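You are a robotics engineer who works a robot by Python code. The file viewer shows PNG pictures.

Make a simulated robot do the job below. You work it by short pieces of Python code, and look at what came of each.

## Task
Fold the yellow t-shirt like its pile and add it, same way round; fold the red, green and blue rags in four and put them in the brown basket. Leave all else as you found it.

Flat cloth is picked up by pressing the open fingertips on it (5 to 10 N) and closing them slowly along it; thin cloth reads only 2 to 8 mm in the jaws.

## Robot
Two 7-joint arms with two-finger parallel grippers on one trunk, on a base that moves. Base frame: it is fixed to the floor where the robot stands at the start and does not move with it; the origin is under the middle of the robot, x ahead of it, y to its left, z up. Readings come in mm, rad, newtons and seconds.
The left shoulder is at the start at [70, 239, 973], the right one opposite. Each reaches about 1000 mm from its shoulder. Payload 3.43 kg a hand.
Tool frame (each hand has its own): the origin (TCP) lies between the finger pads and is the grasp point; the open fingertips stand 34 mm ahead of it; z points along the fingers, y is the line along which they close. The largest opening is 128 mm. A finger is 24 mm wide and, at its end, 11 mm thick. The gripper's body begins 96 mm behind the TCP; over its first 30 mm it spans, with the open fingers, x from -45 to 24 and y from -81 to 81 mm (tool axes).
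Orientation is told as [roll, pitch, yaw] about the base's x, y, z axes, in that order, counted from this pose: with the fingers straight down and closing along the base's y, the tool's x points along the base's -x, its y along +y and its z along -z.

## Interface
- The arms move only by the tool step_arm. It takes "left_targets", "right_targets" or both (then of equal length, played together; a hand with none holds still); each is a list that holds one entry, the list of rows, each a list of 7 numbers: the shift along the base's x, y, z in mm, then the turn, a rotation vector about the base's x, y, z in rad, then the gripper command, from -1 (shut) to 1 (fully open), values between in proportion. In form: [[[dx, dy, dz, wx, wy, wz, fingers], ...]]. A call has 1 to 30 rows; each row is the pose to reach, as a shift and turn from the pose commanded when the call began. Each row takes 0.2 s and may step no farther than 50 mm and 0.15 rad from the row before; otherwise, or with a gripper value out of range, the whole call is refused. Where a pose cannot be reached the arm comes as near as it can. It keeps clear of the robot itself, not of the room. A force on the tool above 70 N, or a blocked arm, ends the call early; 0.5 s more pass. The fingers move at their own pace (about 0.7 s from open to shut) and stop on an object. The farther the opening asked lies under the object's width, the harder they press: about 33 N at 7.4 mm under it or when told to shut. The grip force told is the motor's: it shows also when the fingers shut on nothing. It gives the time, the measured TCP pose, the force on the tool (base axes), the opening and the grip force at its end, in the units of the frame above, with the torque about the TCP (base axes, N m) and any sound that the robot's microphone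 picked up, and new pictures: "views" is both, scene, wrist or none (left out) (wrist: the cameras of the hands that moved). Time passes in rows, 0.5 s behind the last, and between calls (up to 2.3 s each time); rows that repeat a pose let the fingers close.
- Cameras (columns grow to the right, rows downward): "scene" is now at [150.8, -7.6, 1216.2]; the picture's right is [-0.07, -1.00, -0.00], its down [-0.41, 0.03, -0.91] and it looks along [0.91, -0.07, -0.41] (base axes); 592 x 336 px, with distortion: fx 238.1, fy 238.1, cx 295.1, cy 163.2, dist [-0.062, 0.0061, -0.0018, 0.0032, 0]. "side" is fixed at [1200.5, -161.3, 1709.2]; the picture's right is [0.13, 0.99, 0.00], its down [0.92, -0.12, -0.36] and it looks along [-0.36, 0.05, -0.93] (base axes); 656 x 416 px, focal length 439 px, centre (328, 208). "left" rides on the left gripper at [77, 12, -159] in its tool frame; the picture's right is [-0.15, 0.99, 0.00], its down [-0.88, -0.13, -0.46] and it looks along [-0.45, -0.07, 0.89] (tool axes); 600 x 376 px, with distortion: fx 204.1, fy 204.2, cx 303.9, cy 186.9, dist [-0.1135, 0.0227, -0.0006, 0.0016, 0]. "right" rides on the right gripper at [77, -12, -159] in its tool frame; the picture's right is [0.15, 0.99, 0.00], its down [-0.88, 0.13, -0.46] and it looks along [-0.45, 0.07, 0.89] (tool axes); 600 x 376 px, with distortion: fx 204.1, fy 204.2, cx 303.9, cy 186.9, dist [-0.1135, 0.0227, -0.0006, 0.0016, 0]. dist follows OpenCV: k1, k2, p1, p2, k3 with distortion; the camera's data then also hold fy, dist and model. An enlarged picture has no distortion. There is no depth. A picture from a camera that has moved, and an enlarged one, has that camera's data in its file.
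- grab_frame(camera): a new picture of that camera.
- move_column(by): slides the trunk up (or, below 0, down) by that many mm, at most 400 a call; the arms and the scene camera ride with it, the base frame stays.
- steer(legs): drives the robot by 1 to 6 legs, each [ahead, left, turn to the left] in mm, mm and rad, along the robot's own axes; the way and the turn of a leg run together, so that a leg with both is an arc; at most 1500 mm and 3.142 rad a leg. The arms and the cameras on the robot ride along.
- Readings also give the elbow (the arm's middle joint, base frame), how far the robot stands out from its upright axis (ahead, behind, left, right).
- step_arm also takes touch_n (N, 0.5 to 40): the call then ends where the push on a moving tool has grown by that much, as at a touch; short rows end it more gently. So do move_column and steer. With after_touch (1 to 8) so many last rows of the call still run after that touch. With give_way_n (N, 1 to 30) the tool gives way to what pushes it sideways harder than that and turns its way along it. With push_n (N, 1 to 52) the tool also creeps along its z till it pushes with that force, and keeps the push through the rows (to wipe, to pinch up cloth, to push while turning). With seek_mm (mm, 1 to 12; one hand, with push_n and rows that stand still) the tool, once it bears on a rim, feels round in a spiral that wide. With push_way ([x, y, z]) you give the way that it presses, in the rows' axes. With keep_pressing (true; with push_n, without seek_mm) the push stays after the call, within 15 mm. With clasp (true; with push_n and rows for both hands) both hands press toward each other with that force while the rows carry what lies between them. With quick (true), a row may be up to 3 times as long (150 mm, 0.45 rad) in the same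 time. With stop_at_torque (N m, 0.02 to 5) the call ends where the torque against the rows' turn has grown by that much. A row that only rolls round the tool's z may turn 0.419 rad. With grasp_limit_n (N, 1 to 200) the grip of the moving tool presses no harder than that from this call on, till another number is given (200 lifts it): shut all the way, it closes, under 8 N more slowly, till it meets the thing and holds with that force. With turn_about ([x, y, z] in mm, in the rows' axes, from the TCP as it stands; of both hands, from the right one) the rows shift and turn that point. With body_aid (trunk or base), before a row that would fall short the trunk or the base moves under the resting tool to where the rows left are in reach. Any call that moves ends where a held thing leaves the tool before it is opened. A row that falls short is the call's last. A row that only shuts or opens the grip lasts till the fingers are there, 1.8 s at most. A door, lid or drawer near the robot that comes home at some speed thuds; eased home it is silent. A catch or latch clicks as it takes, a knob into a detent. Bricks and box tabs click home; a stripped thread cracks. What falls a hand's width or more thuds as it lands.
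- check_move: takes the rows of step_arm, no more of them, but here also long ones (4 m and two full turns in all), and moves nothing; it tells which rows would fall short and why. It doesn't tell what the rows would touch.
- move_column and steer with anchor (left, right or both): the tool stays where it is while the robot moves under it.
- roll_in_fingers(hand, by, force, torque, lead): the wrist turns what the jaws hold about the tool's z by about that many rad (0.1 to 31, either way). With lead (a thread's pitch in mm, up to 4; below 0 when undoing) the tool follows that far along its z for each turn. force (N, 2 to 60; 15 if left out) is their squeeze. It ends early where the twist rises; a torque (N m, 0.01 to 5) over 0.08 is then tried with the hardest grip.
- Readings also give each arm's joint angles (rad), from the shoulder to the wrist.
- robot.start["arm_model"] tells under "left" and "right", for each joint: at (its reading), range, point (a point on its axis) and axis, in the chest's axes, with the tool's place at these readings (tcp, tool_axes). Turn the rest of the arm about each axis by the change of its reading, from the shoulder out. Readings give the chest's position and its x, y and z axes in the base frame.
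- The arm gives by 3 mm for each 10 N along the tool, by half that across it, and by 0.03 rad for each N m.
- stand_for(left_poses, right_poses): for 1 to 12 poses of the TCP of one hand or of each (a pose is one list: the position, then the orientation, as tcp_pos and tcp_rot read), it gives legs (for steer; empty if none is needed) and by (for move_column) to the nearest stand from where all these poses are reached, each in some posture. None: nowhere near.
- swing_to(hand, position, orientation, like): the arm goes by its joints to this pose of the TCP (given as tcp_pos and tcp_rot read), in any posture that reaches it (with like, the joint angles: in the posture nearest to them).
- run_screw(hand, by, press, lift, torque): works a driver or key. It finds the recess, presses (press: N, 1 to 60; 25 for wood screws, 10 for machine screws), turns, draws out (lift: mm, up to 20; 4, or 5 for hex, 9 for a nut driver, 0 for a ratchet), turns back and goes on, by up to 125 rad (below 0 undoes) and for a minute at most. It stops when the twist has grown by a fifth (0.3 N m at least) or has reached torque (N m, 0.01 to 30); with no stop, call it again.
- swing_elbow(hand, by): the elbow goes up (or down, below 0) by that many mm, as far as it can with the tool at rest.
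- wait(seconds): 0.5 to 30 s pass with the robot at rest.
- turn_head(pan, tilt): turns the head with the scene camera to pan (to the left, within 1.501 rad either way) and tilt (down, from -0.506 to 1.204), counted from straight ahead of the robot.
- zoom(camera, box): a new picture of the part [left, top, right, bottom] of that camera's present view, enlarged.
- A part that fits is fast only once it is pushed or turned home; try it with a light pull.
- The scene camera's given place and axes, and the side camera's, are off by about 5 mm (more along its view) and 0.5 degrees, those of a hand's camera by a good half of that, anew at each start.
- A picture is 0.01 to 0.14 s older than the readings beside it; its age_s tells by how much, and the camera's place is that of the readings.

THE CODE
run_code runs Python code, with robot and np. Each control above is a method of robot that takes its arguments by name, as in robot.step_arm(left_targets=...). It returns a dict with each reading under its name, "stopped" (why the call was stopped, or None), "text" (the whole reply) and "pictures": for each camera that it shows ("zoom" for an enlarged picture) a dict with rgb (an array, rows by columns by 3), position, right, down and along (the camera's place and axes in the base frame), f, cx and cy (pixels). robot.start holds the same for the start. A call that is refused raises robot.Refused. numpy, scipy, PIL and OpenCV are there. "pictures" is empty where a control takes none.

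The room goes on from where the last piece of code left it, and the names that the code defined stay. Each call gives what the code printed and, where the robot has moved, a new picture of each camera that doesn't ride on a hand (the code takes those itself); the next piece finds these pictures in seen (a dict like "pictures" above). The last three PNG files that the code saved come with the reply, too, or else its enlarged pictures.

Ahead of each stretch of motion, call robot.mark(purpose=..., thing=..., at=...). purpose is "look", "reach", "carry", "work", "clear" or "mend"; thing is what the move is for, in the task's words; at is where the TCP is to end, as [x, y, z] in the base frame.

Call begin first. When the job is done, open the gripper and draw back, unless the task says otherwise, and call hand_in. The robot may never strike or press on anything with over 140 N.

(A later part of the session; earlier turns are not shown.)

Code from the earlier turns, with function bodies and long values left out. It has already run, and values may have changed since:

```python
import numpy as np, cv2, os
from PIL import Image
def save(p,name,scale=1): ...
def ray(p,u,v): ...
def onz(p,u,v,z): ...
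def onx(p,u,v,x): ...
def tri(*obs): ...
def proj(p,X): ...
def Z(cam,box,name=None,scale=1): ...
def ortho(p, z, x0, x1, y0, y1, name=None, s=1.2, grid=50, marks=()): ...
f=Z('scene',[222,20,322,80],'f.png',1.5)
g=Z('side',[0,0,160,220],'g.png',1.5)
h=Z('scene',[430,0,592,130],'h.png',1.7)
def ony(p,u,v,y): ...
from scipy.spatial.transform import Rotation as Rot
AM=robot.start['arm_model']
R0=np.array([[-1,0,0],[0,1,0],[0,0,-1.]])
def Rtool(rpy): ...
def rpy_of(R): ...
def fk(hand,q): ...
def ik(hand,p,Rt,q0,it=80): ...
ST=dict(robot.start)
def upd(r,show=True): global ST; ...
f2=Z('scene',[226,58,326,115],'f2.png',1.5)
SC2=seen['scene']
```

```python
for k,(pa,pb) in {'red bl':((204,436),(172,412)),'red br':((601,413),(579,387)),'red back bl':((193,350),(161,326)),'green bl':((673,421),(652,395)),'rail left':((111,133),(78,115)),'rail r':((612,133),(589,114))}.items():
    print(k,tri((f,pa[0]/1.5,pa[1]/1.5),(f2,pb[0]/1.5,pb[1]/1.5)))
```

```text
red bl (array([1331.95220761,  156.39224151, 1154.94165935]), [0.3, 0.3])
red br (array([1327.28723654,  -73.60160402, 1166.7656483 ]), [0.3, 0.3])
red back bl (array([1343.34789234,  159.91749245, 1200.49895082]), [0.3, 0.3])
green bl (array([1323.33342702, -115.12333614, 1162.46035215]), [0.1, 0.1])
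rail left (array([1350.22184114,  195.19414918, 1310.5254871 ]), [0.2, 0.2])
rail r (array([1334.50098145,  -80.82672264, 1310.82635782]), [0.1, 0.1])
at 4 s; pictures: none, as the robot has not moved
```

```python
robot.mark(purpose='reach',thing='yellow t-shirt',at=[1065,-235,1140])
r=upd(robot.steer(legs=[[495,28,-0.004]]))
robot.mark(purpose='look',thing='yellow t-shirt',at=[1065,-235,1140])
r=upd(robot.turn_head(pan=-0.25,tilt=0.62))
SC3=r['pictures']['scene']
save(SC3,'s.png',1.7)
L3=robot.grab_frame(camera='left')['pictures']['left']; R3=robot.grab_frame(camera='right')['pictures']['right']
save(L3,'l.png',1.5); save(R3,'r.png',1.5)
```

```text
t 8.5 stopped: None
  left [1221.6, 233.0, 1154.0] [0.0, 0.005, -0.004] F [-1.0, -0.9, 0.1] w 127.8 g 0.1 elb [924.0, 393.0, 1331.0] q [2.135, 0.372, -1.962, 1.021, 2.1, -1.709, 0.581]
  right [1065.0, -238.6, 1140.9] [-0.002, 0.002, -0.005] F [0.6, -0.1, 0.4] w 127.8 g 0.0 elb [776.0, -413.0, 1442.0] q [2.635, 0.529, -2.531, 1.717, -0.724, 1.314, -2.517]
   robot x, y, heading: [500.1, 28.2, -0.009] | stands out: [780.0, 300.0, 450.0, 530.0] | chest position: [505.2, 26.8, 1122.4]
t 9.7 stopped: None
  left [1220.9, 232.7, 1154.2] [0.0, 0.003, -0.004] F [0.1, -0.1, -0.5] w 127.8 g 0.2 elb [924.0, 393.0, 1331.0] q [2.135, 0.372, -1.962, 1.023, 2.1, -1.707, 0.583]
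  right [1064.2, -238.7, 1141.5] [-0.002, 0.002, -0.005] F [0.5, -0.2, 0.2] w 127.8 g 0.0 elb [776.0, -413.0, 1442.0] q [2.635, 0.529, -2.531, 1.717, -0.724, 1.314, -2.517]
   robot x, y, heading: [500.1, 28.2, -0.009] | stands out: [780.0, 300.0, 450.0, 530.0] | chest position: [504.6, 26.8, 1122.4]
at 10 s; pictures: scene, side, s.png, l.png, r.png
```

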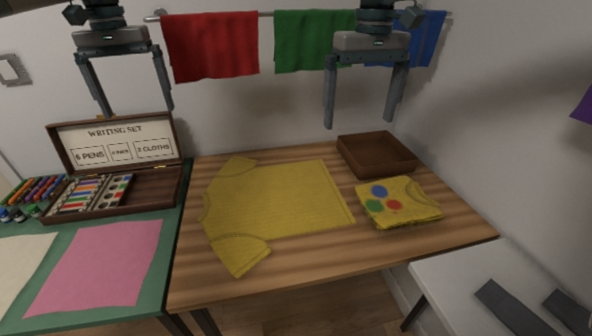

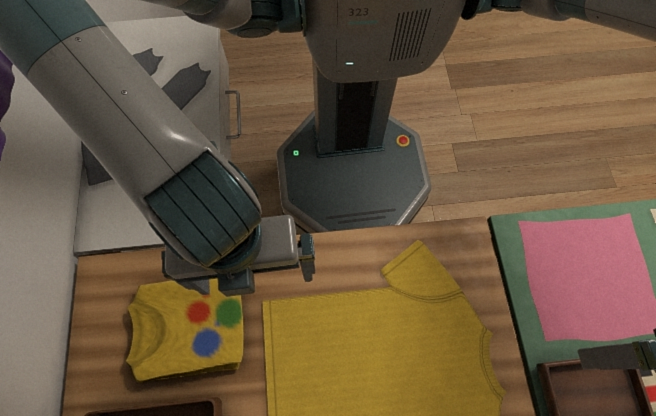

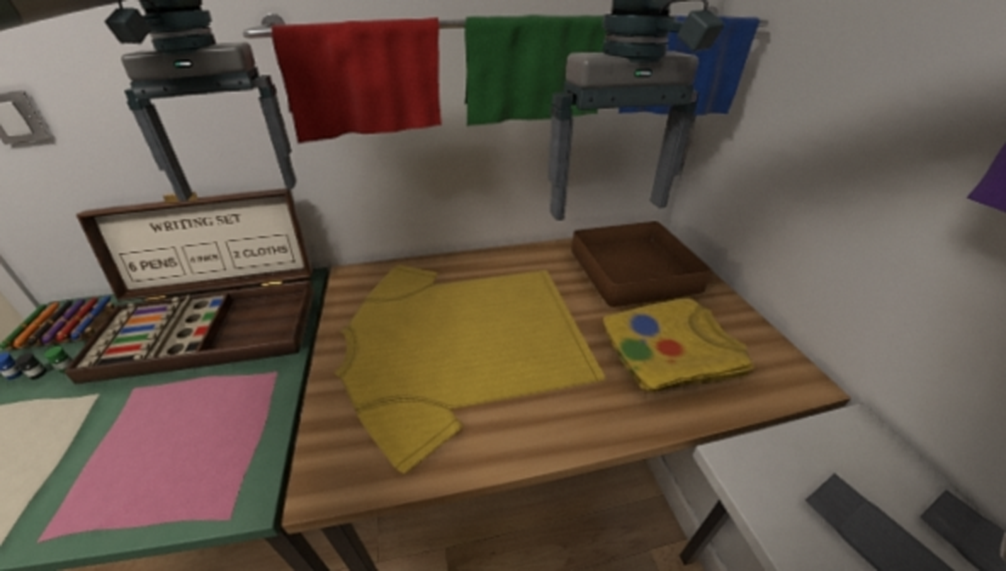

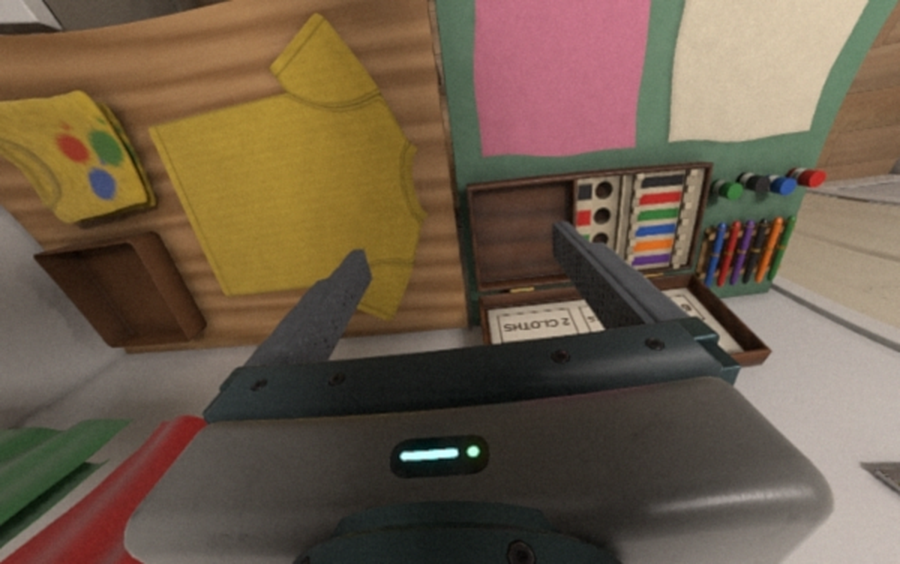

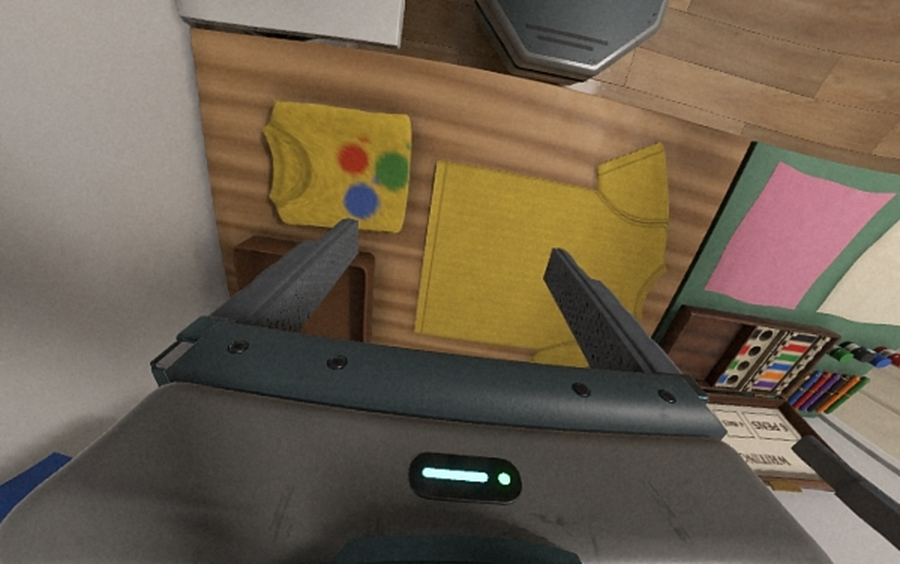

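```python
zs=Z('scene',[180,125,460,290]); zl=Z('left',[0,0,330,240]); zr=Z('right',[140,40,480,260])
ortho(zs,808,880,1560,-680,250,'o1.png',s=1.25)
ortho(zl,808,880,1560,-680,250,'o2.png',s=1.25)
ortho(zr,808,880,1560,-680,250,'o3.png',s=1.25);
```

```text
at 10 s; pictures: o1.png, o2.png, o3.png
```

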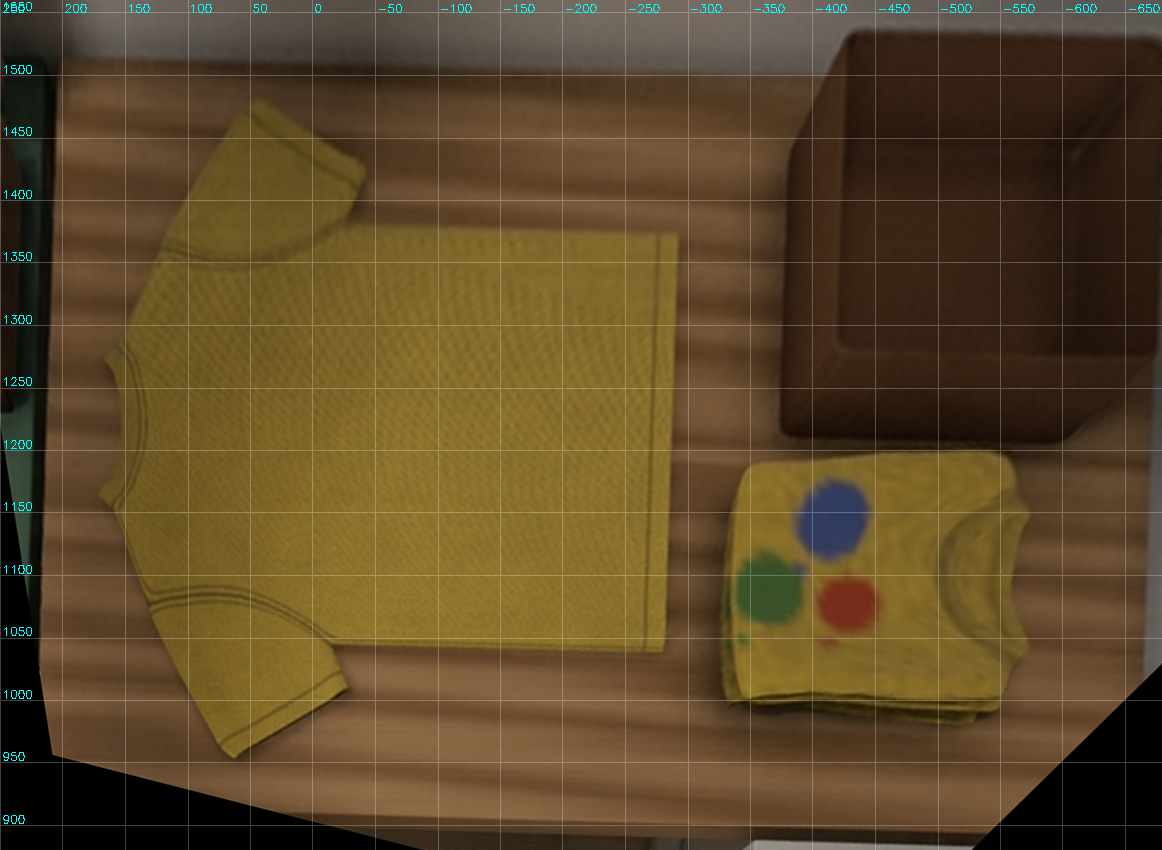

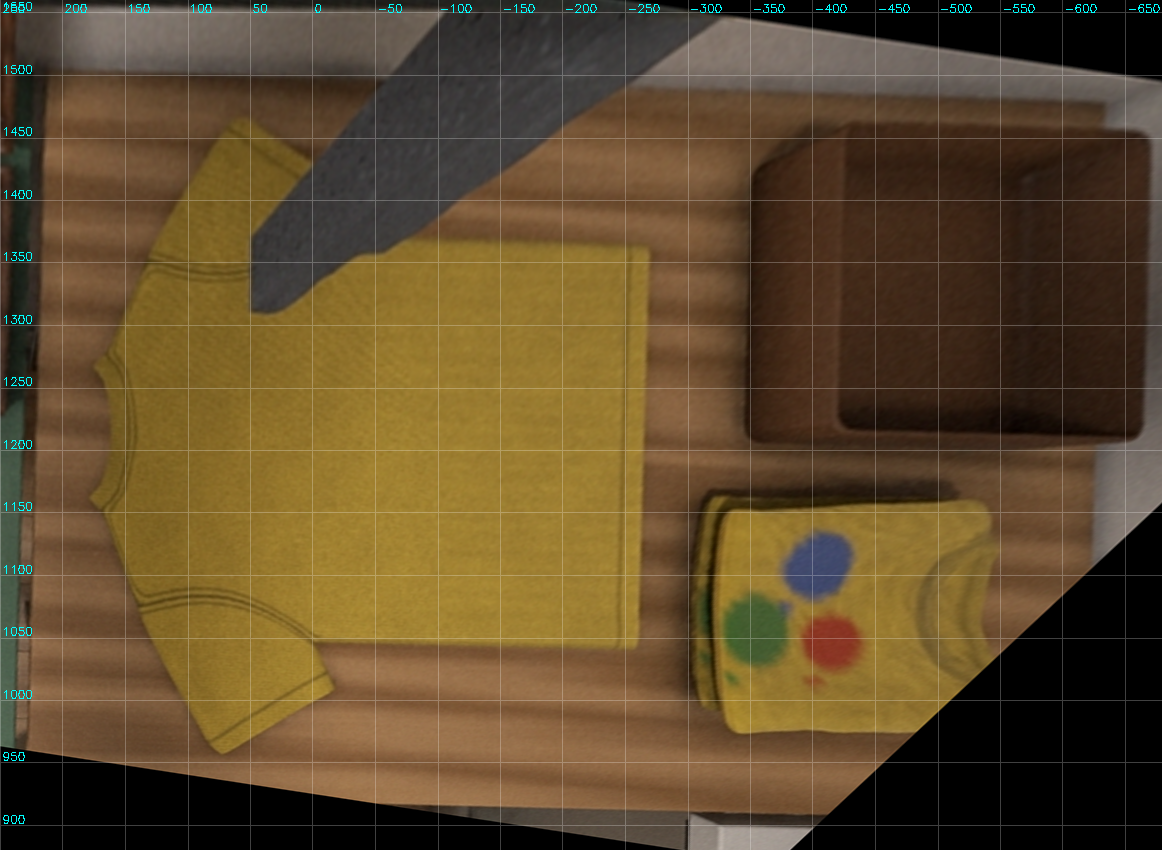

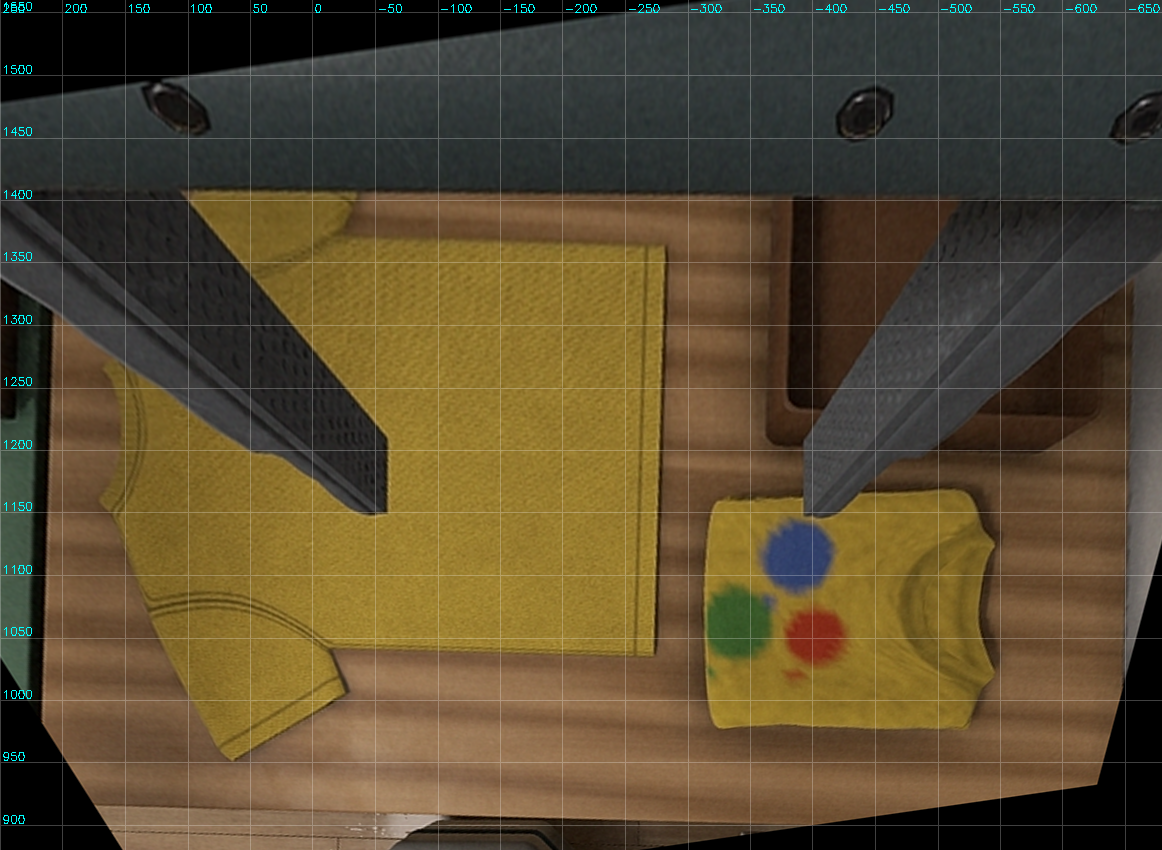

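```python
from scipy.interpolate import PchipInterpolator, CubicSpline
from scipy.spatial.transform import Slerp
GR={'left':1.0,'right':1.0}
def gc(w): return float(np.clip(2*w/128-1,-1,1))
def cur(h): return np.array(ST[h+'_tcp_pos'],float), Rtool(ST[h+'_tcp_rot'])
def RY(yaw=0,tilt=0,roll=0,az=0):
    # yaw about the fingers first; then tilt: fingers swing forward (toward azimuth az); degrees
    Rz=Rot.from_euler('z',yaw,degrees=True)
    ax=Rot.from_euler('z',az,degrees=True).apply([0,-1,0])
    return (Rot.from_euler('x',roll,degrees=True)*Rot.from_rotvec(ax*np.radians(tilt))*Rz).as_matrix()@R0
def tcp_of(tip,R): return np.array(tip,float)-34*R[:,2]
def tip_of(h):
    p,R=cur(h); return p+34*R[:,2]
def to_rows(h,poses):
    p0,Rc=cur(h); rows=[]
    for p,R,g_ in poses:
        rows.append([*map(float,np.array(p)-p0),*map(float,Rot.from_matrix(R@Rc.T).as_rotvec()),float(g_)])
    return rows
def dense(h,wps,ts=None,M=200):
    # wps: list of (tip position, R, opening or None); smooth path from the present pose
    p0,Rc=cur(h)
    P=[p0+34*Rc[:,2]]+[np.array(w[0],float) for w in wps]; Rs=[Rc]+[w[1] for w in wps]
    G=[GR[h]]
    for w in wps: G.append(G[-1] if w[2] is None else gc(w[2]))
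    t=np.linspace(0,1,len(P)) if ts is None else np.r_[0,ts]
    s=np.linspace(0,1,M)
    PP=PchipInterpolator(t,np.array(P))(s); RR=Slerp(t,Rot.from_matrix(np.array(Rs)))(s).as_matrix(); GG=np.interp(s,t,G)
    return PP-34*RR[:,:,2],RR,GG
def plan(left=None,right=None,ts=None,v=38,w=0.12,hold=0,nmin=2):
    D={h:dense(h,x,ts) for h,x in(('left',left),('right',right)) if x}
    cost=np.zeros(199)
    for h,(P,R,G) in D.items():
        dp=np.linalg.norm(np.diff(P,axis=0),axis=1)/v
        dr=Rot.from_matrix(R[1:]@R[:-1].transpose(0,2,1)).magnitude()/w
        cost=np.maximum(cost,np.maximum(dp,dr))
    cost+=1e-6; C=np.r_[0,np.cumsum(cost)]
    n=max(nmin,int(np.ceil(C[-1]))+2)
    sp=np.ones(n)
    if n>=5: sp[[0,-1]]=0.35; sp[[1,-2]]=0.75
    idx=np.interp(np.cumsum(sp)/sp.sum()*C[-1],C,np.arange(200))
    out={}
    for h,(P,R,G) in D.items():
        Pi=np.stack([np.interp(idx,np.arange(200),P[:,k]) for k in range(3)],1)
        Ri=Slerp(np.arange(200),Rot.from_matrix(R))(np.clip(idx,0,199)).as_matrix(); Gi=np.interp(idx,np.arange(200),G)
        out[h]=list(zip(Pi,Ri,Gi)); out[h]+= [out[h][-1]]*hold
    return out
def check(pl):
    n=len(next(iter(pl.values())))
    k=np.unique(np.linspace(0,n-1,min(n,30)).round().astype(int))
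    r=robot.check_move(**{h+'_targets':[to_rows(h,[x[i] for i in k])] for h,x in pl.items()})
    print(n,'rows;',r['text']); return r
def run(pl,show=True,**kw):
    n=len(next(iter(pl.values()))); parts=int(np.ceil(n/30)); b=np.linspace(0,n,parts+1).round().astype(int)
    for i in range(parts):
        r=robot.step_arm(**{h+'_targets':[to_rows(h,x[b[i]:b[i+1]])] for h,x in pl.items()},**kw)
        upd(r,show and (i==parts-1 or r['stopped'] is not None))
        for h,x in pl.items(): GR[h]=float(x[b[i+1]-1][2])
        if r['stopped']: break
    return r
ZT=806
pl=plan(left=[((1060,95,1000),RY(20),70),((973,42,ZT+45),RY(31),44)],right=[((1050,-238,1000),RY(-1),70),((1045,-240,ZT+45),RY(-1.5),44)],ts=[0.5,1])
check(pl);
```

```text
14 rows; every row is in reach
at 10 s; pictures: scene, side
```

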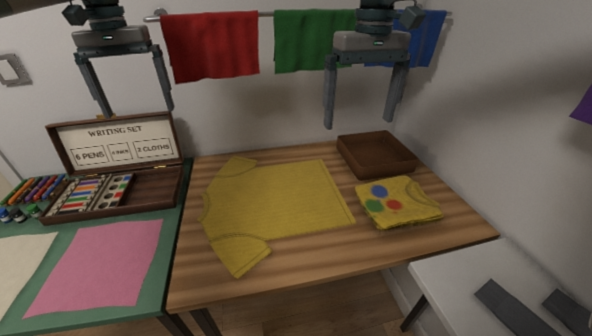

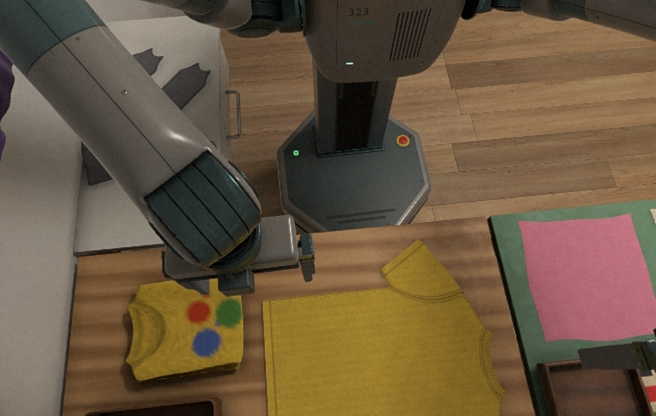

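```python
robot.mark(purpose='reach',thing='yellow t-shirt, near sleeve and hem corner',at=[973,42,ZT+34])
r=run(pl,views='wrist')
L4=r['pictures']['left'];R4=r['pictures']['right']
def duo(a,b,name,scale=1.3):
    im=Image.fromarray(np.concatenate([a['rgb'],b['rgb']],1)); im.resize((int(im.width*scale),int(im.height*scale)),Image.LANCZOS).save(name)
duo(L4,R4,'lr.png')
ortho(L4,808,900,1130,-80,200,'o1.png',s=2.5,grid=25,marks=[tip_of('left')])
ortho(R4,808,950,1180,-380,-100,'o2.png',s=2.5,grid=25,marks=[tip_of('right')]);
```

```text
t 14.2 stopped: None
  left [971.8, 42.0, 885.7] [0.003, 0.0, 0.543] F [-0.8, -0.8, 0.6] w 43.2 g 0.0 elb [950.0, 320.0, 1316.0] q [2.084, 0.192, -2.171, 2.063, 1.857, -0.935, 2.166]
  right [1044.2, -239.4, 885.5] [-0.002, 0.003, -0.021] F [0.2, 0.8, 0.7] w 45.6 g 0.0 elb [864.0, -502.0, 1240.0] q [2.004, 0.803, -2.164, 2.009, -1.407, 1.208, -2.037]
   left joints allow a turn about the tool's z of: [5.236, -1.222] | right joints allow a turn about the tool's z of: [5.061, -0.873] | robot x, y, heading: [500.1, 28.2, -0.009] | stands out: [600.0, 300.0, 370.0, 610.0] | chest position: [504.4, 25.9, 1122.9]
at 14 s; pictures: scene, side, lr.png, o1.png, o2.png
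```

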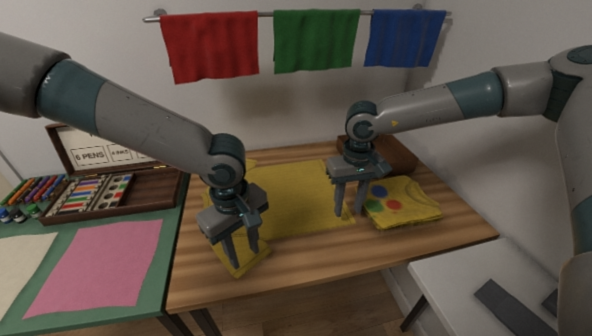

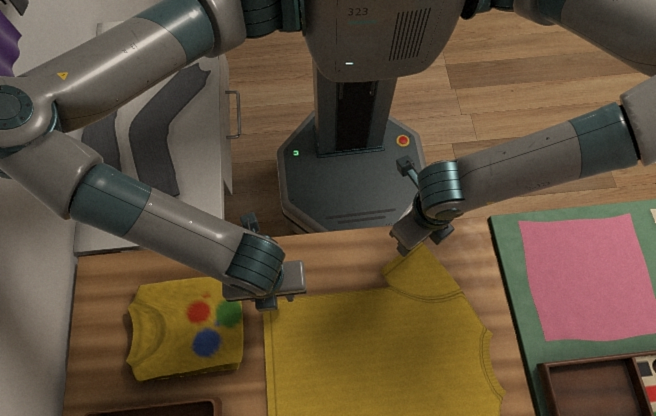

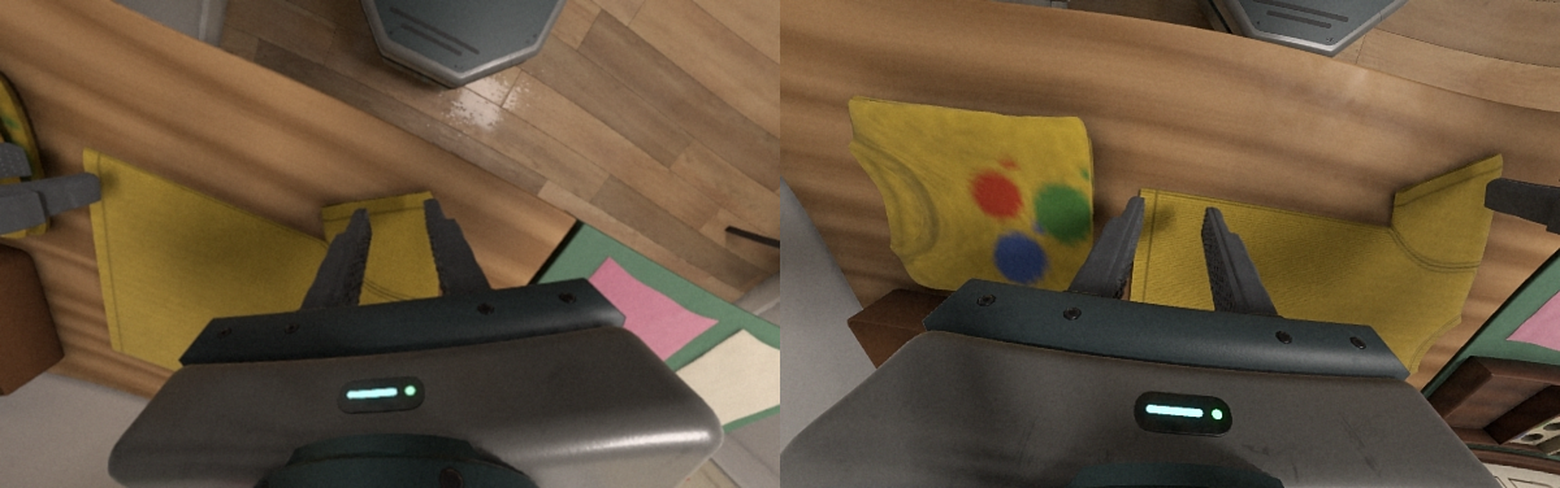

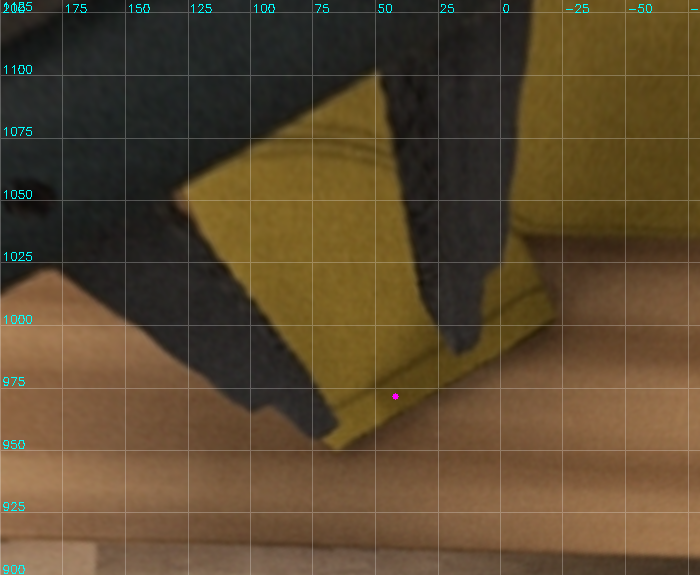

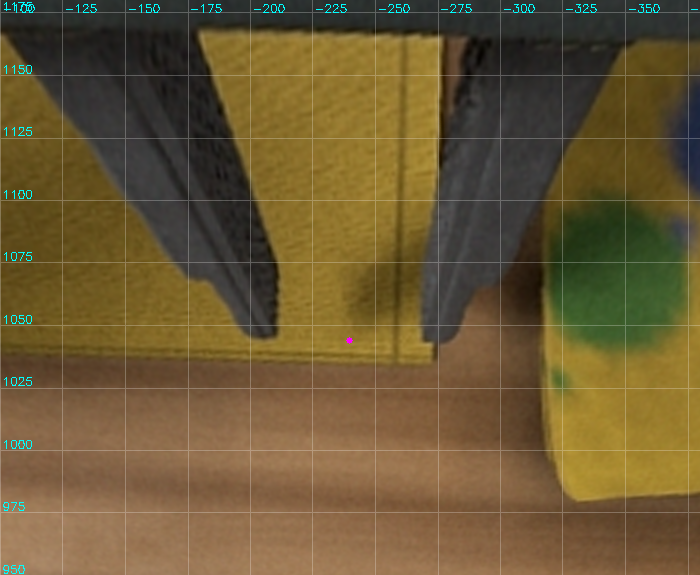

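```python
im=Image.fromarray(SC2['rgb'][60:200,440:592]).resize((152*6,140*6),Image.LANCZOS); im.save('a.png')
g2=Z('side',[0,0,160,220],'g.png',1.5)
im=Image.fromarray(SC3['rgb'][60:150,530:592]).resize((62*6,90*6),Image.LANCZOS); im.save('b.png')
```

```text
at 14 s; pictures: a.png, g.png, b.png
```

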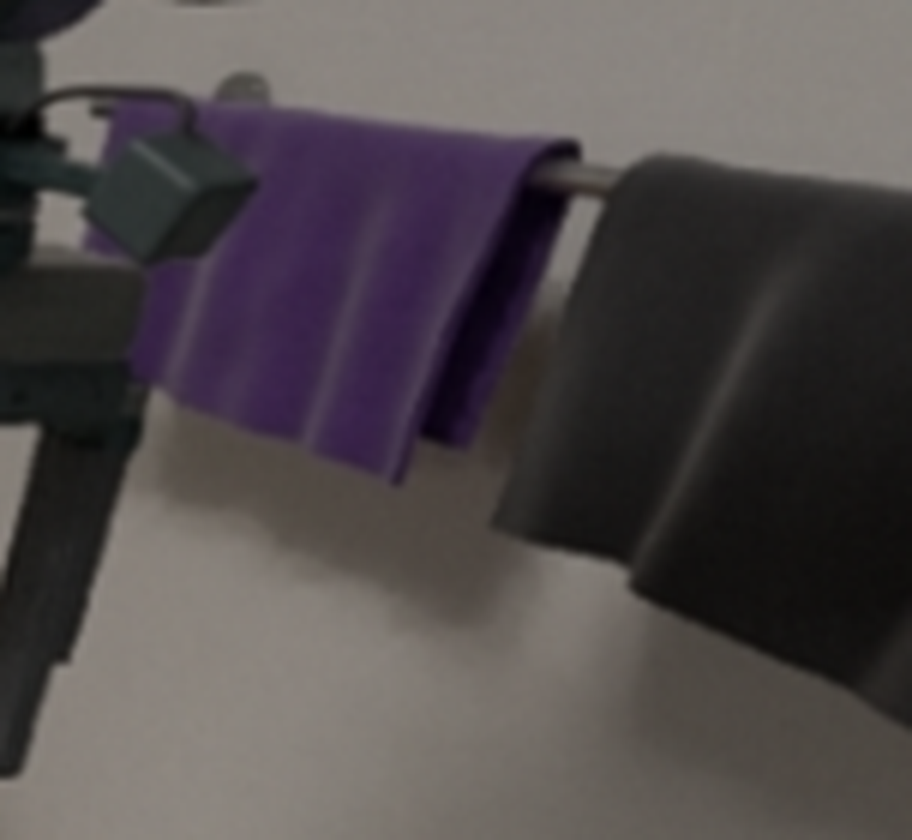

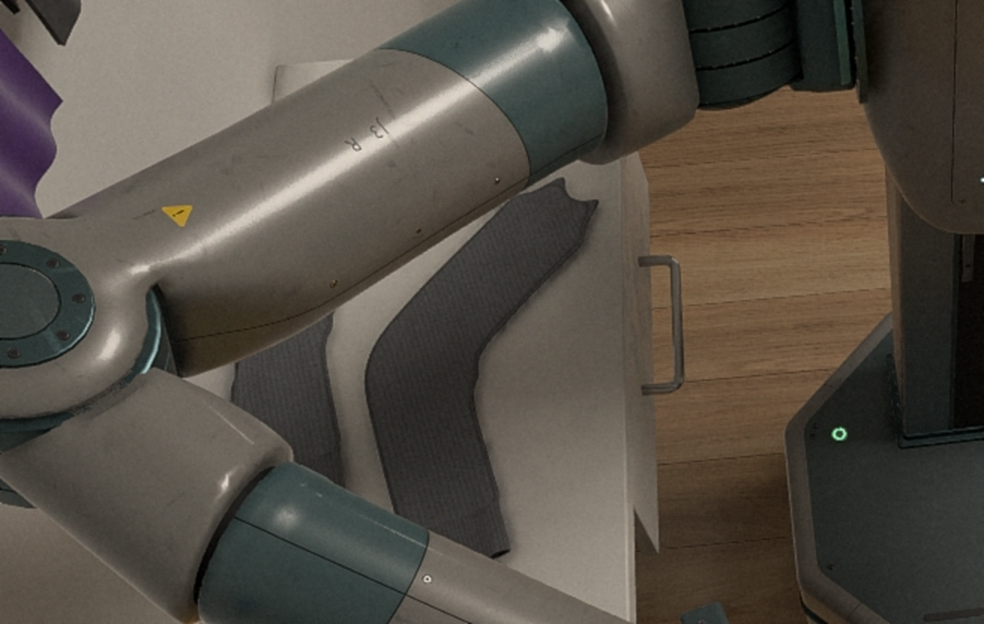

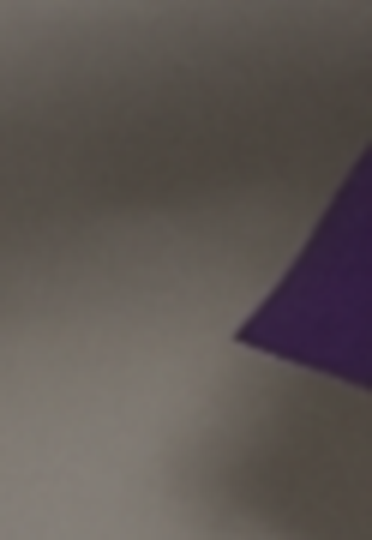

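```python
print('purple near-bottom',tri((SC2,440+397/6,60+487/6),(g,62/1.5,100/1.5)))
print('dark bottom',tri((SC2,440+492/6,60+523/6),(g,70/1.5,42/1.5)))
for Y in(-570,-590): print('purple far-bottom',ony(SC3,530+233/6,60+338/6,Y), 'top',ony(SC2,440+115/6,60+100/6,Y))
print(np.abs(g['rgb'][20:130,0:45].astype(int)-g2['rgb'][20:130,0:45]).mean())
```

```text
purple near-bottom (array([ 652.38934601, -565.71794945, 1180.38423456]), [4.2, 4.2])
dark bottom (array([ 610.11443227, -567.14109856, 1179.76802821]), [4.7, 4.7])
purple far-bottom [ 883.59066305 -570.         1181.63846346] top [ 876.18137139 -570.         1317.68600279]
purple far-bottom [ 891.95619138 -590.         1175.86628449] top [ 901.94324027 -590.         1315.96492219]
5.549158249158249
at 14 s; pictures: none, as the robot has not moved
```

```python
def chest(): return np.array(ST['chest position'],float), np.array(ST['chest axes'],float).T
def swivel(hand,q):
    x,R,P,A=fk(hand,q); u=P[5]-P[1]; u/=np.linalg.norm(u); e=P[3]-P[1]; e-=u*(e@u)
    up=np.array([0,0,1.])-u*u[2]; up/=np.linalg.norm(up); out=np.cross(up,u)*(1 if hand=='left' else -1)
    return np.degrees(np.arctan2(e@up,e@out)),np.linalg.norm(e)
def sim(hand,poses,q0,C=None,verbose=True):
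    c,Rc=chest() if C is None else C; q=np.array(q0,float); out=[]
    for p,R,g_ in poses:
        q,ep,er,el=ik(hand,Rc.T@(p-c),Rc.T@R,q); out.append((q.copy(),ep,er,Rc@el+c))
    return out
qr0=[2.635,0.529,-2.531,1.717,-0.724,1.314,-2.517]; ql0=[2.135,0.372,-1.962,1.023,2.1,-1.707,0.583]
for h_,q0 in(('right',qr0),('left',ql0)):
    o=sim(h_,pl[h_],q0); print(h_,o[-1][0].round(2),o[-1][3].round(),'real',ST[h_+'_joint angles'],ST[h_+'_elbow'],swivel(h_,q0),swivel(h_,o[-1][0]),swivel(h_,ST[h_+'_joint angles']))
```

```text
right [ 2.23  0.62 -2.55  1.99 -1.23  0.9  -2.13] [ 870. -449. 1321.] real [2.004, 0.803, -2.164, 2.009, -1.407, 1.208, -2.037] [864.0, -502.0, 1240.0] (np.float64(43.772418664354106), np.float64(262.25371799601726)) (np.float64(42.38216014882967), np.float64(295.4843502473379)) (np.float64(22.888317407793714), np.float64(297.05999487640105))
left [ 2.08  0.19 -2.18  2.05  1.86 -0.93  2.15] [ 952.  319. 1314.] real [2.084, 0.192, -2.171, 2.063, 1.857, -0.935, 2.166] [950.0, 320.0, 1316.0] (np.float64(21.895735140802334), np.float64(155.91405254252268)) (np.float64(39.7891339033101), np.float64(301.24142720458286)) (np.float64(39.58054696775824), np.float64(302.7384019087124))
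at 14 s; pictures: none, as the robot has not moved
```

```python
def ikm(hand,p,Rt,q0,it=40):
    m=AM[hand]; rg=np.array(m['range']); q,ep,er,el=ik(hand,p,Rt,q0)
    for k in range(it):
        pen=np.maximum(0,rg[:,0]+0.4-q)-np.maximum(0,q-(rg[:,1]-0.4)); pen[3]=0
        if np.abs(pen).max()<0.01: break
        x,R,P,A=fk(hand,q); J=np.r_[np.cross(A,x-P).T/300,A.T]
        nv=np.linalg.svd(J)[2][-1]; d=nv*(nv@pen)
        if np.abs(d).max()<0.002: break
        q,ep,er,el=ik(hand,p,Rt,q+d*min(1,0.08/np.abs(d).max()))
    return q,ep,er,el
def sim(hand,poses,q0=None,C=None):
    c,Rc=chest() if C is None else C; q=np.array(ST[hand+'_joint angles'] if q0 is None else q0,float); out=[]
    for p,R,g_ in poses:
        q,ep,er,el=ikm(hand,Rc.T@(p-c),Rc.T@R,q,it=6); out.append((q.copy(),ep,er,Rc@el+c))
    return out
def Cof(x,y,hd,z):
    Rz=Rot.from_euler('z',hd).as_matrix(); return np.array([x,y,z])+Rz@[4.5,0,0],Rz
def probe(hand,tip,R,C,q0=None):
    c,Rc=C; q=np.array(ST[hand+'_joint angles'] if q0 is None else q0,float)
    x0,Rr,_,_=fk(hand,q); p=Rc.T@(tcp_of(tip,R)-c); Rt=Rc.T@R
    sl=Slerp([0,1],Rot.from_matrix([Rr,Rt]))
    for s in np.linspace(0,1,12)[1:]:
        q,ep,er,el=ikm(hand,x0+(p-x0)*s,sl(s).as_matrix(),q,it=6)
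    return q.round(2),round(ep),round(er,2),(Rc@el+c).round()
for hd in (0,-0.25,-0.4,-0.55):
    C=Cof(500,28,hd,1122); print('heading',hd)
    print('  R hem',probe('right',(1045,-240,808),RY(0),C))
    print('  R hem end',probe('right',(1180,-244,825),RY(0,-25),C))
    print('  R far hem',probe('right',(1358,-248,808),RY(0,35),C))
    print('  R pile',probe('right',(1000,-330,1000),RY(0,0),C))
    print('  L sleeve',probe('left',(973,42,808),RY(31),C))
    print('  L sleeve end',probe('left',(1268,36,825),RY(-33),C))
    print('  L far sleeve',probe('left',(1448,25,808),RY(-33,40),C))
    print('  L pile',probe('left',(1130,-330,1000),RY(0,0),C))
```

```text
heading 0
  R hem (array([ 1.91,  0.8 , -2.17,  1.99, -1.49,  1.16, -2.04]), 0, np.float64(0.0), array([ 875., -500., 1211.]))
  R hem end (array([ 1.66,  0.37, -2.06,  0.84, -1.02,  1.71, -2.76]), 0, np.float64(0.0), array([ 979., -340., 1147.]))
  R far hem (array([ 1.72,  0.57, -2.13,  1.35, -1.9 ,  0.73, -2.1 ]), 0, np.float64(0.0), array([ 944., -419., 1163.]))
  R pile (array([ 2.31,  1.04, -2.11,  2.02, -1.21,  1.53, -2.27]), 0, np.float64(0.0), array([ 759., -567., 1272.]))
  L sleeve (array([ 1.96,  0.18, -2.17,  2.04,  1.74, -0.95,  2.22]), 0, np.float64(0.0), array([ 970.,  320., 1271.]))
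  L sleeve end (array([ 1.67, -0.02, -1.99,  0.76,  1.95, -1.36,  0.14]), 0, np.float64(0.0), array([ 997.,  230., 1153.]))
  L far sleeve (array([ 1.54, -0.11, -2.06,  0.57,  1.4 , -0.78,  0.36]), 0, np.float64(0.0), array([ 992.,  194., 1095.]))
  L pile (array([ 1.83, -0.38, -1.57,  0.32,  1.79, -1.7 ,  1.01]), 280, np.float64(0.39), array([ 943.,   78., 1222.]))
heading -0.25
  R hem (array([ 1.84,  0.46, -2.09,  1.78, -1.4 ,  1.14, -2.18]), 0, np.float64(0.0), array([ 843., -475., 1213.]))
  R hem end (array([ 1.51, -0.17, -1.67,  0.1 , -1.47,  1.92, -2.98]), 17, np.float64(0.09), array([ 936., -258., 1099.]))
  R far hem (array([ 1.63,  0.19, -2.03,  1.02, -1.71,  0.73, -2.37]), 0, np.float64(0.0), array([ 909., -378., 1134.]))
  R pile (array([ 2.15,  0.69, -2.01,  1.83, -1.15,  1.43, -2.39]), 0, np.float64(0.0), array([ 735., -538., 1304.]))
  L sleeve (array([ 1.93,  0.51, -2.17,  2.24,  1.58, -1.05,  2.42]), 0, np.float64(0.0), array([1030.,  331., 1245.]))
  L sleeve end (array([ 1.77,  0.39, -2.09,  1.18,  1.93, -1.25,  0.35]), 0, np.float64(0.0), array([1050.,  277., 1190.]))
  L far sleeve (array([ 1.67,  0.32, -2.17,  1.08,  1.19, -0.81,  0.77]), 0, np.float64(0.0), array([1056.,  247., 1147.]))
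  L pile (array([ 1.79, -0.38, -1.75,  0.05,  1.88, -1.77,  0.84]), 134, np.float64(0.15), array([ 946.,  -34., 1204.]))
heading -0.4
  R hem (array([ 1.79,  0.27, -2.03,  1.63, -1.36,  1.17, -2.27]), 0, np.float64(0.0), array([ 819., -458., 1204.]))
  R hem end (array([ 1.54, -0.31, -1.89,  0.15, -1.22,  1.87, -2.98]), 47, np.float64(0.1), array([ 899., -263., 1112.]))
  R far hem (array([ 1.55, -0.06, -1.93,  0.74, -1.61,  0.76, -2.62]), 0, np.float64(0.0), array([ 885., -335., 1104.]))
  R pile (array([ 2.09,  0.5 , -1.95,  1.69, -1.13,  1.42, -2.46]), 0, np.float64(0.0), array([ 721., -517., 1307.]))
  L sleeve (array([ 1.92,  0.71, -2.18,  2.35,  1.51, -1.13,  2.51]), 0, np.float64(0.0), array([1060.,  334., 1225.]))
  L sleeve end (array([ 1.83,  0.62, -2.14,  1.36,  1.88, -1.23,  0.45]), 0, np.float64(0.0), array([1075.,  293., 1199.]))
  L far sleeve (array([ 1.71,  0.57, -2.17,  1.28,  1.07, -0.86,  0.89]), 0, np.float64(0.0), array([1084.,  266., 1156.]))
  L pile (array([ 1.9 , -0.16, -1.9 ,  0.71,  2.07, -1.59,  1.22]), 0, np.float64(0.0), array([ 987.,  -24., 1249.]))
heading -0.55
  R hem (array([ 1.76,  0.08, -1.98,  1.48, -1.33,  1.2 , -2.38]), 0, np.float64(0.0), array([ 795., -437., 1192.]))
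  R hem end (array([ 1.55, -0.3 , -1.71,  0.32, -1.37,  1.86, -2.87]), 94, np.float64(0.22), array([ 862., -252., 1106.]))
  R far hem (array([ 1.43, -0.38, -1.69,  0.07, -1.52,  0.83, -2.98]), 8, np.float64(0.02), array([ 860., -251., 1071.]))
  R pile (array([ 2.04,  0.3 , -1.89,  1.55, -1.11,  1.43, -2.55]), 0, np.float64(0.0), array([ 706., -493., 1304.]))
  L sleeve (array([ 1.92,  0.94, -2.17,  2.46,  1.45, -1.21,  2.57]), 0, np.float64(0.0), array([1083.,  338., 1200.]))
  L sleeve end (array([ 1.88,  0.86, -2.17,  1.51,  1.81, -1.24,  0.52]), 0, np.float64(0.0), array([1093.,  307., 1197.]))
  L far sleeve (array([ 1.73,  0.81, -2.17,  1.43,  0.97, -0.92,  0.95]), 0, np.float64(0.0), array([1105.,  281., 1157.]))
  L pile (array([ 1.99,  0.08, -2.04,  1.  ,  2.16, -1.47,  1.34]), 0, np.float64(0.0), array([1026.,   -8., 1285.]))
at 14 s; pictures: none, as the robot has not moved
```

```python
def still(h,n,d=(0,0,0),g_=None,ramp=0):
    g_=GR[h] if g_ is None else g_
    return [[*(np.array(d,float)*min(1,(i+1)/max(ramp,1))).tolist(),0,0,0,g_] for i in range(n)]
r=upd(robot.step_arm(left_targets=[still('left',11,(2,-2,-20),ramp=3)],right_targets=[still('right',11,(-2,0,-20),ramp=3)],push_n=8,views='wrist'))
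duo(r['pictures']['left'],r['pictures']['right'],'lr.png')
print(tip_of('left'),tip_of('right'))
```

```text
t 17.4 stopped: None
  left [974.1, 40.5, 838.1] [0.003, 0.002, 0.543] F [-0.5, -1.0, 0.4] w 43.2 g 0.1 elb [967.0, 308.0, 1285.0] q [2.004, 0.159, -2.224, 2.046, 1.752, -0.887, 2.222]
  right [1042.3, -239.7, 837.7] [-0.002, 0.0, -0.026] F [-0.3, 0.7, 0.9] w 43.5 g 0.0 elb [875.0, -501.0, 1213.0] q [1.915, 0.796, -2.183, 2.011, -1.503, 1.147, -1.991]
   left joints allow a turn about the tool's z of: [5.236, -1.047] | right joints allow a turn about the tool's z of: [5.061, -0.873] | robot x, y, heading: [500.1, 28.2, -0.009] | stands out: [600.0, 300.0, 360.0, 610.0] | chest position: [504.5, 25.8, 1122.9]
[973.98907724  40.55219255 804.100221  ] [1042.2982322  -239.76797697  803.700068  ]
at 17 s; pictures: scene, side, lr.png
```

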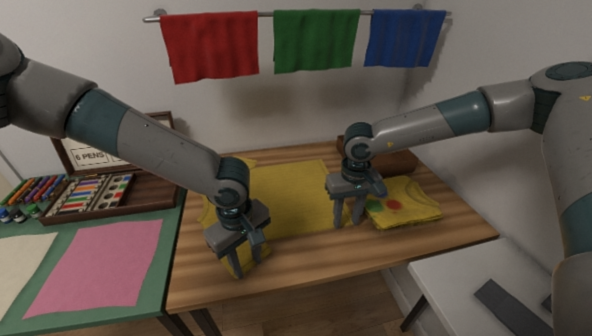

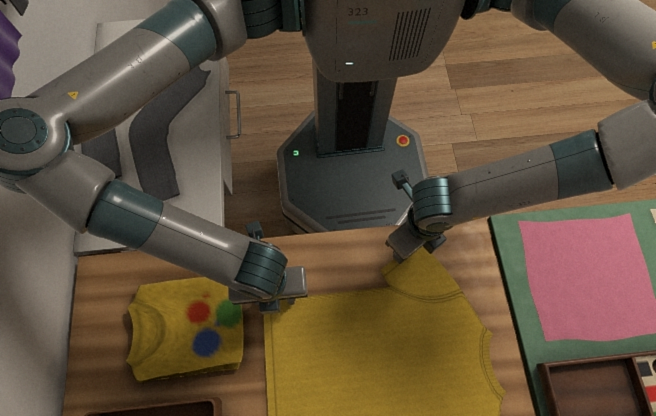

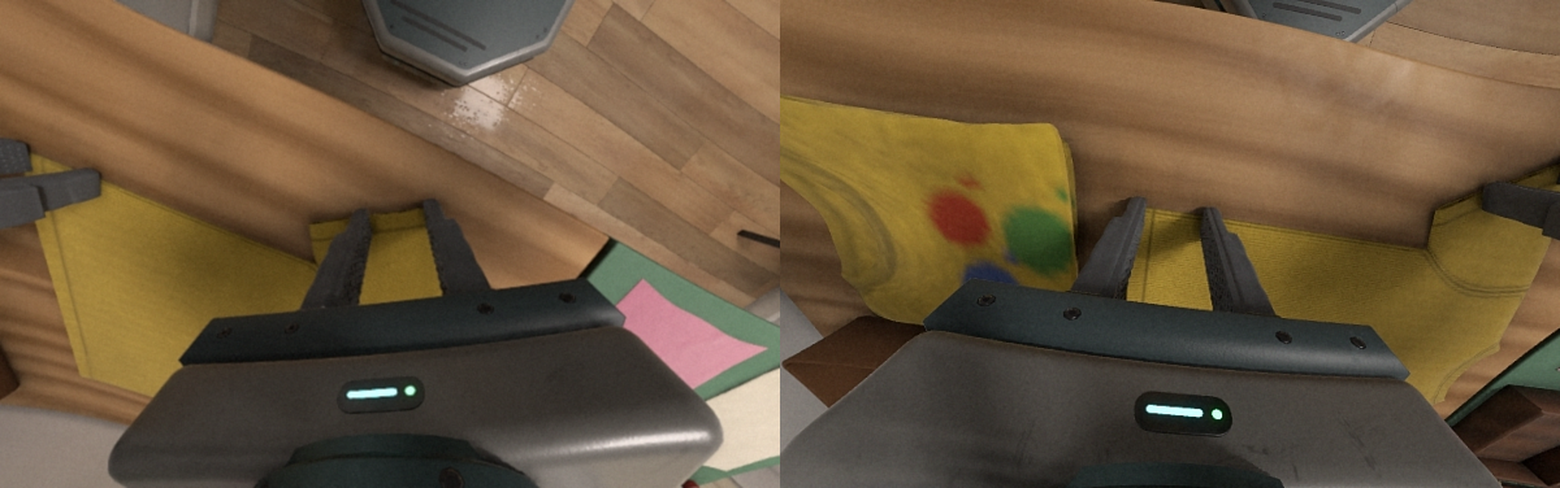

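```python
r=upd(robot.step_arm(left_targets=[still('left',7)],right_targets=[still('right',7)],push_n=8,views='wrist'))
duo(Z('left',[200,110,420,248]),Z('right',[200,110,420,248]),'lr.png')
print(tip_of('left'),tip_of('right'))
```

```text
t 19.0 stopped: None
  left [973.7, 40.4, 836.4] [0.0, 0.0, 0.543] F [-0.2, -0.1, 8.5] w 43.2 g 0.1 elb [967.0, 308.0, 1283.0] q [1.998, 0.159, -2.225, 2.044, 1.744, -0.885, 2.225]
  right [1042.1, -239.4, 836.1] [-0.005, -0.003, -0.026] F [-0.2, 0.6, 8.5] w 43.5 g 0.0 elb [876.0, -500.0, 1212.0] q [1.909, 0.794, -2.183, 2.009, -1.511, 1.145, -1.99]
   left joints allow a turn about the tool's z of: [5.236, -1.047] | right joints allow a turn about the tool's z of: [5.061, -0.873] | robot x, y, heading: [500.1, 28.2, -0.009] | stands out: [600.0, 300.0, 360.0, 610.0] | chest position: [503.0, 26.2, 1123.0]
[973.7  40.4 802.4] [1042.19754461 -239.5725935   802.100578  ]
at 19 s; pictures: scene, side, lr.png
```

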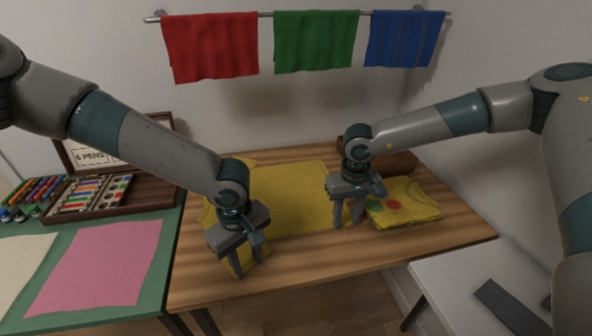

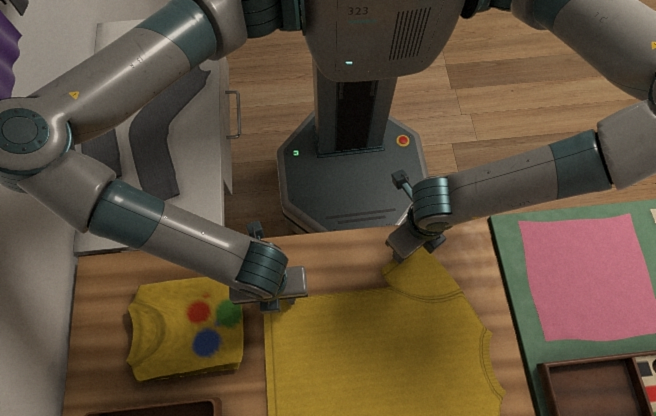

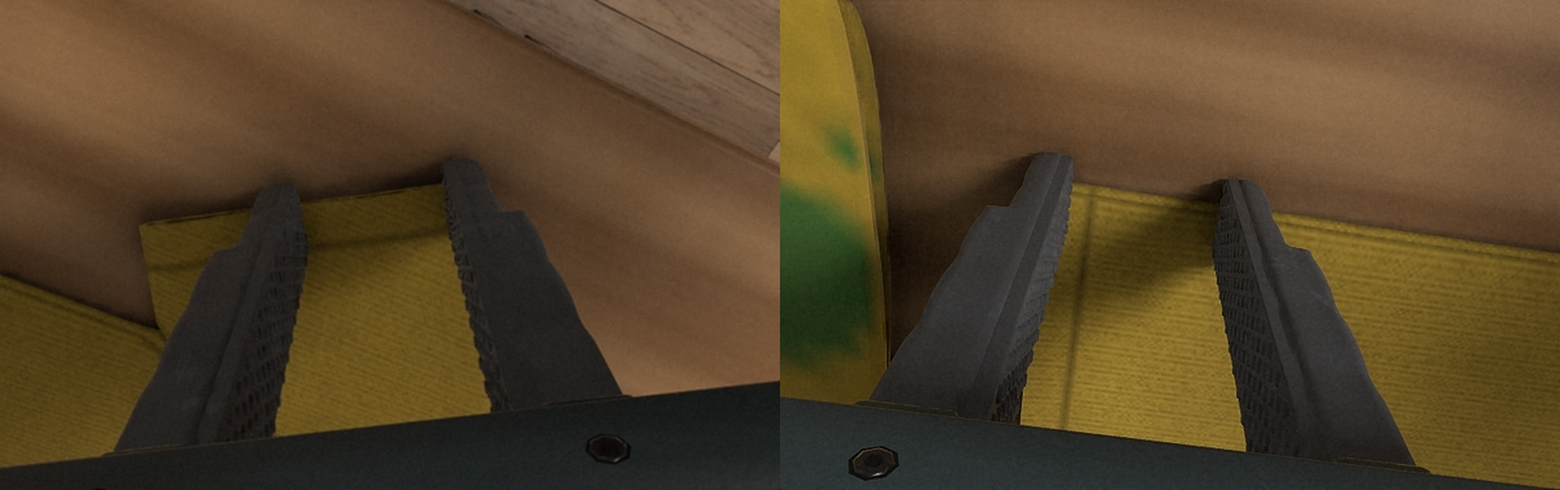

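```python
ZT=801
def closing(w0,d=(0,0,0),step=6.2,hold=2):
    n=int(np.ceil(w0/step)); rows=[]
    for i in range(1,n+1):
        rows.append([*(np.array(d,float)*i/n).tolist(),0,0,0,gc(w0*(1-i/n))])
    return rows+[rows[-1]]*hold
r=upd(robot.step_arm(left_targets=[closing(43)],right_targets=[closing(43)],push_n=8,views='wrist'))
GR['left']=GR['right']=-1.0
duo(Z('left',[200,110,420,248]),Z('right',[200,110,420,248]),'lr.png')
print(tip_of('left'),tip_of('right'))
```

```text
t 22.4 stopped: None
  left [973.9, 40.3, 836.5] [-0.004, 0.002, 0.539] F [-0.3, -0.6, 7.4] w 3.7 g 32.8 elb [967.0, 309.0, 1282.0] q [1.997, 0.162, -2.222, 2.046, 1.74, -0.885, 2.224]
  right [1042.4, -239.3, 836.3] [0.0, -0.002, -0.023] F [-0.3, 0.0, 8.4] w 3.1 g 33.4 elb [875.0, -501.0, 1211.0] q [1.906, 0.798, -2.178, 2.005, -1.506, 1.147, -1.997]
   left joints allow a turn about the tool's z of: [5.236, -1.047] | right joints allow a turn about the tool's z of: [5.061, -0.873] | robot x, y, heading: [500.1, 28.2, -0.009] | stands out: [600.0, 300.0, 360.0, 610.0] | chest position: [503.2, 26.1, 1122.9]
[973.91144701  40.14837946 802.50034   ] [1042.46798197 -239.30156386  802.300068  ]
at 22 s; pictures: scene, side, lr.png
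```

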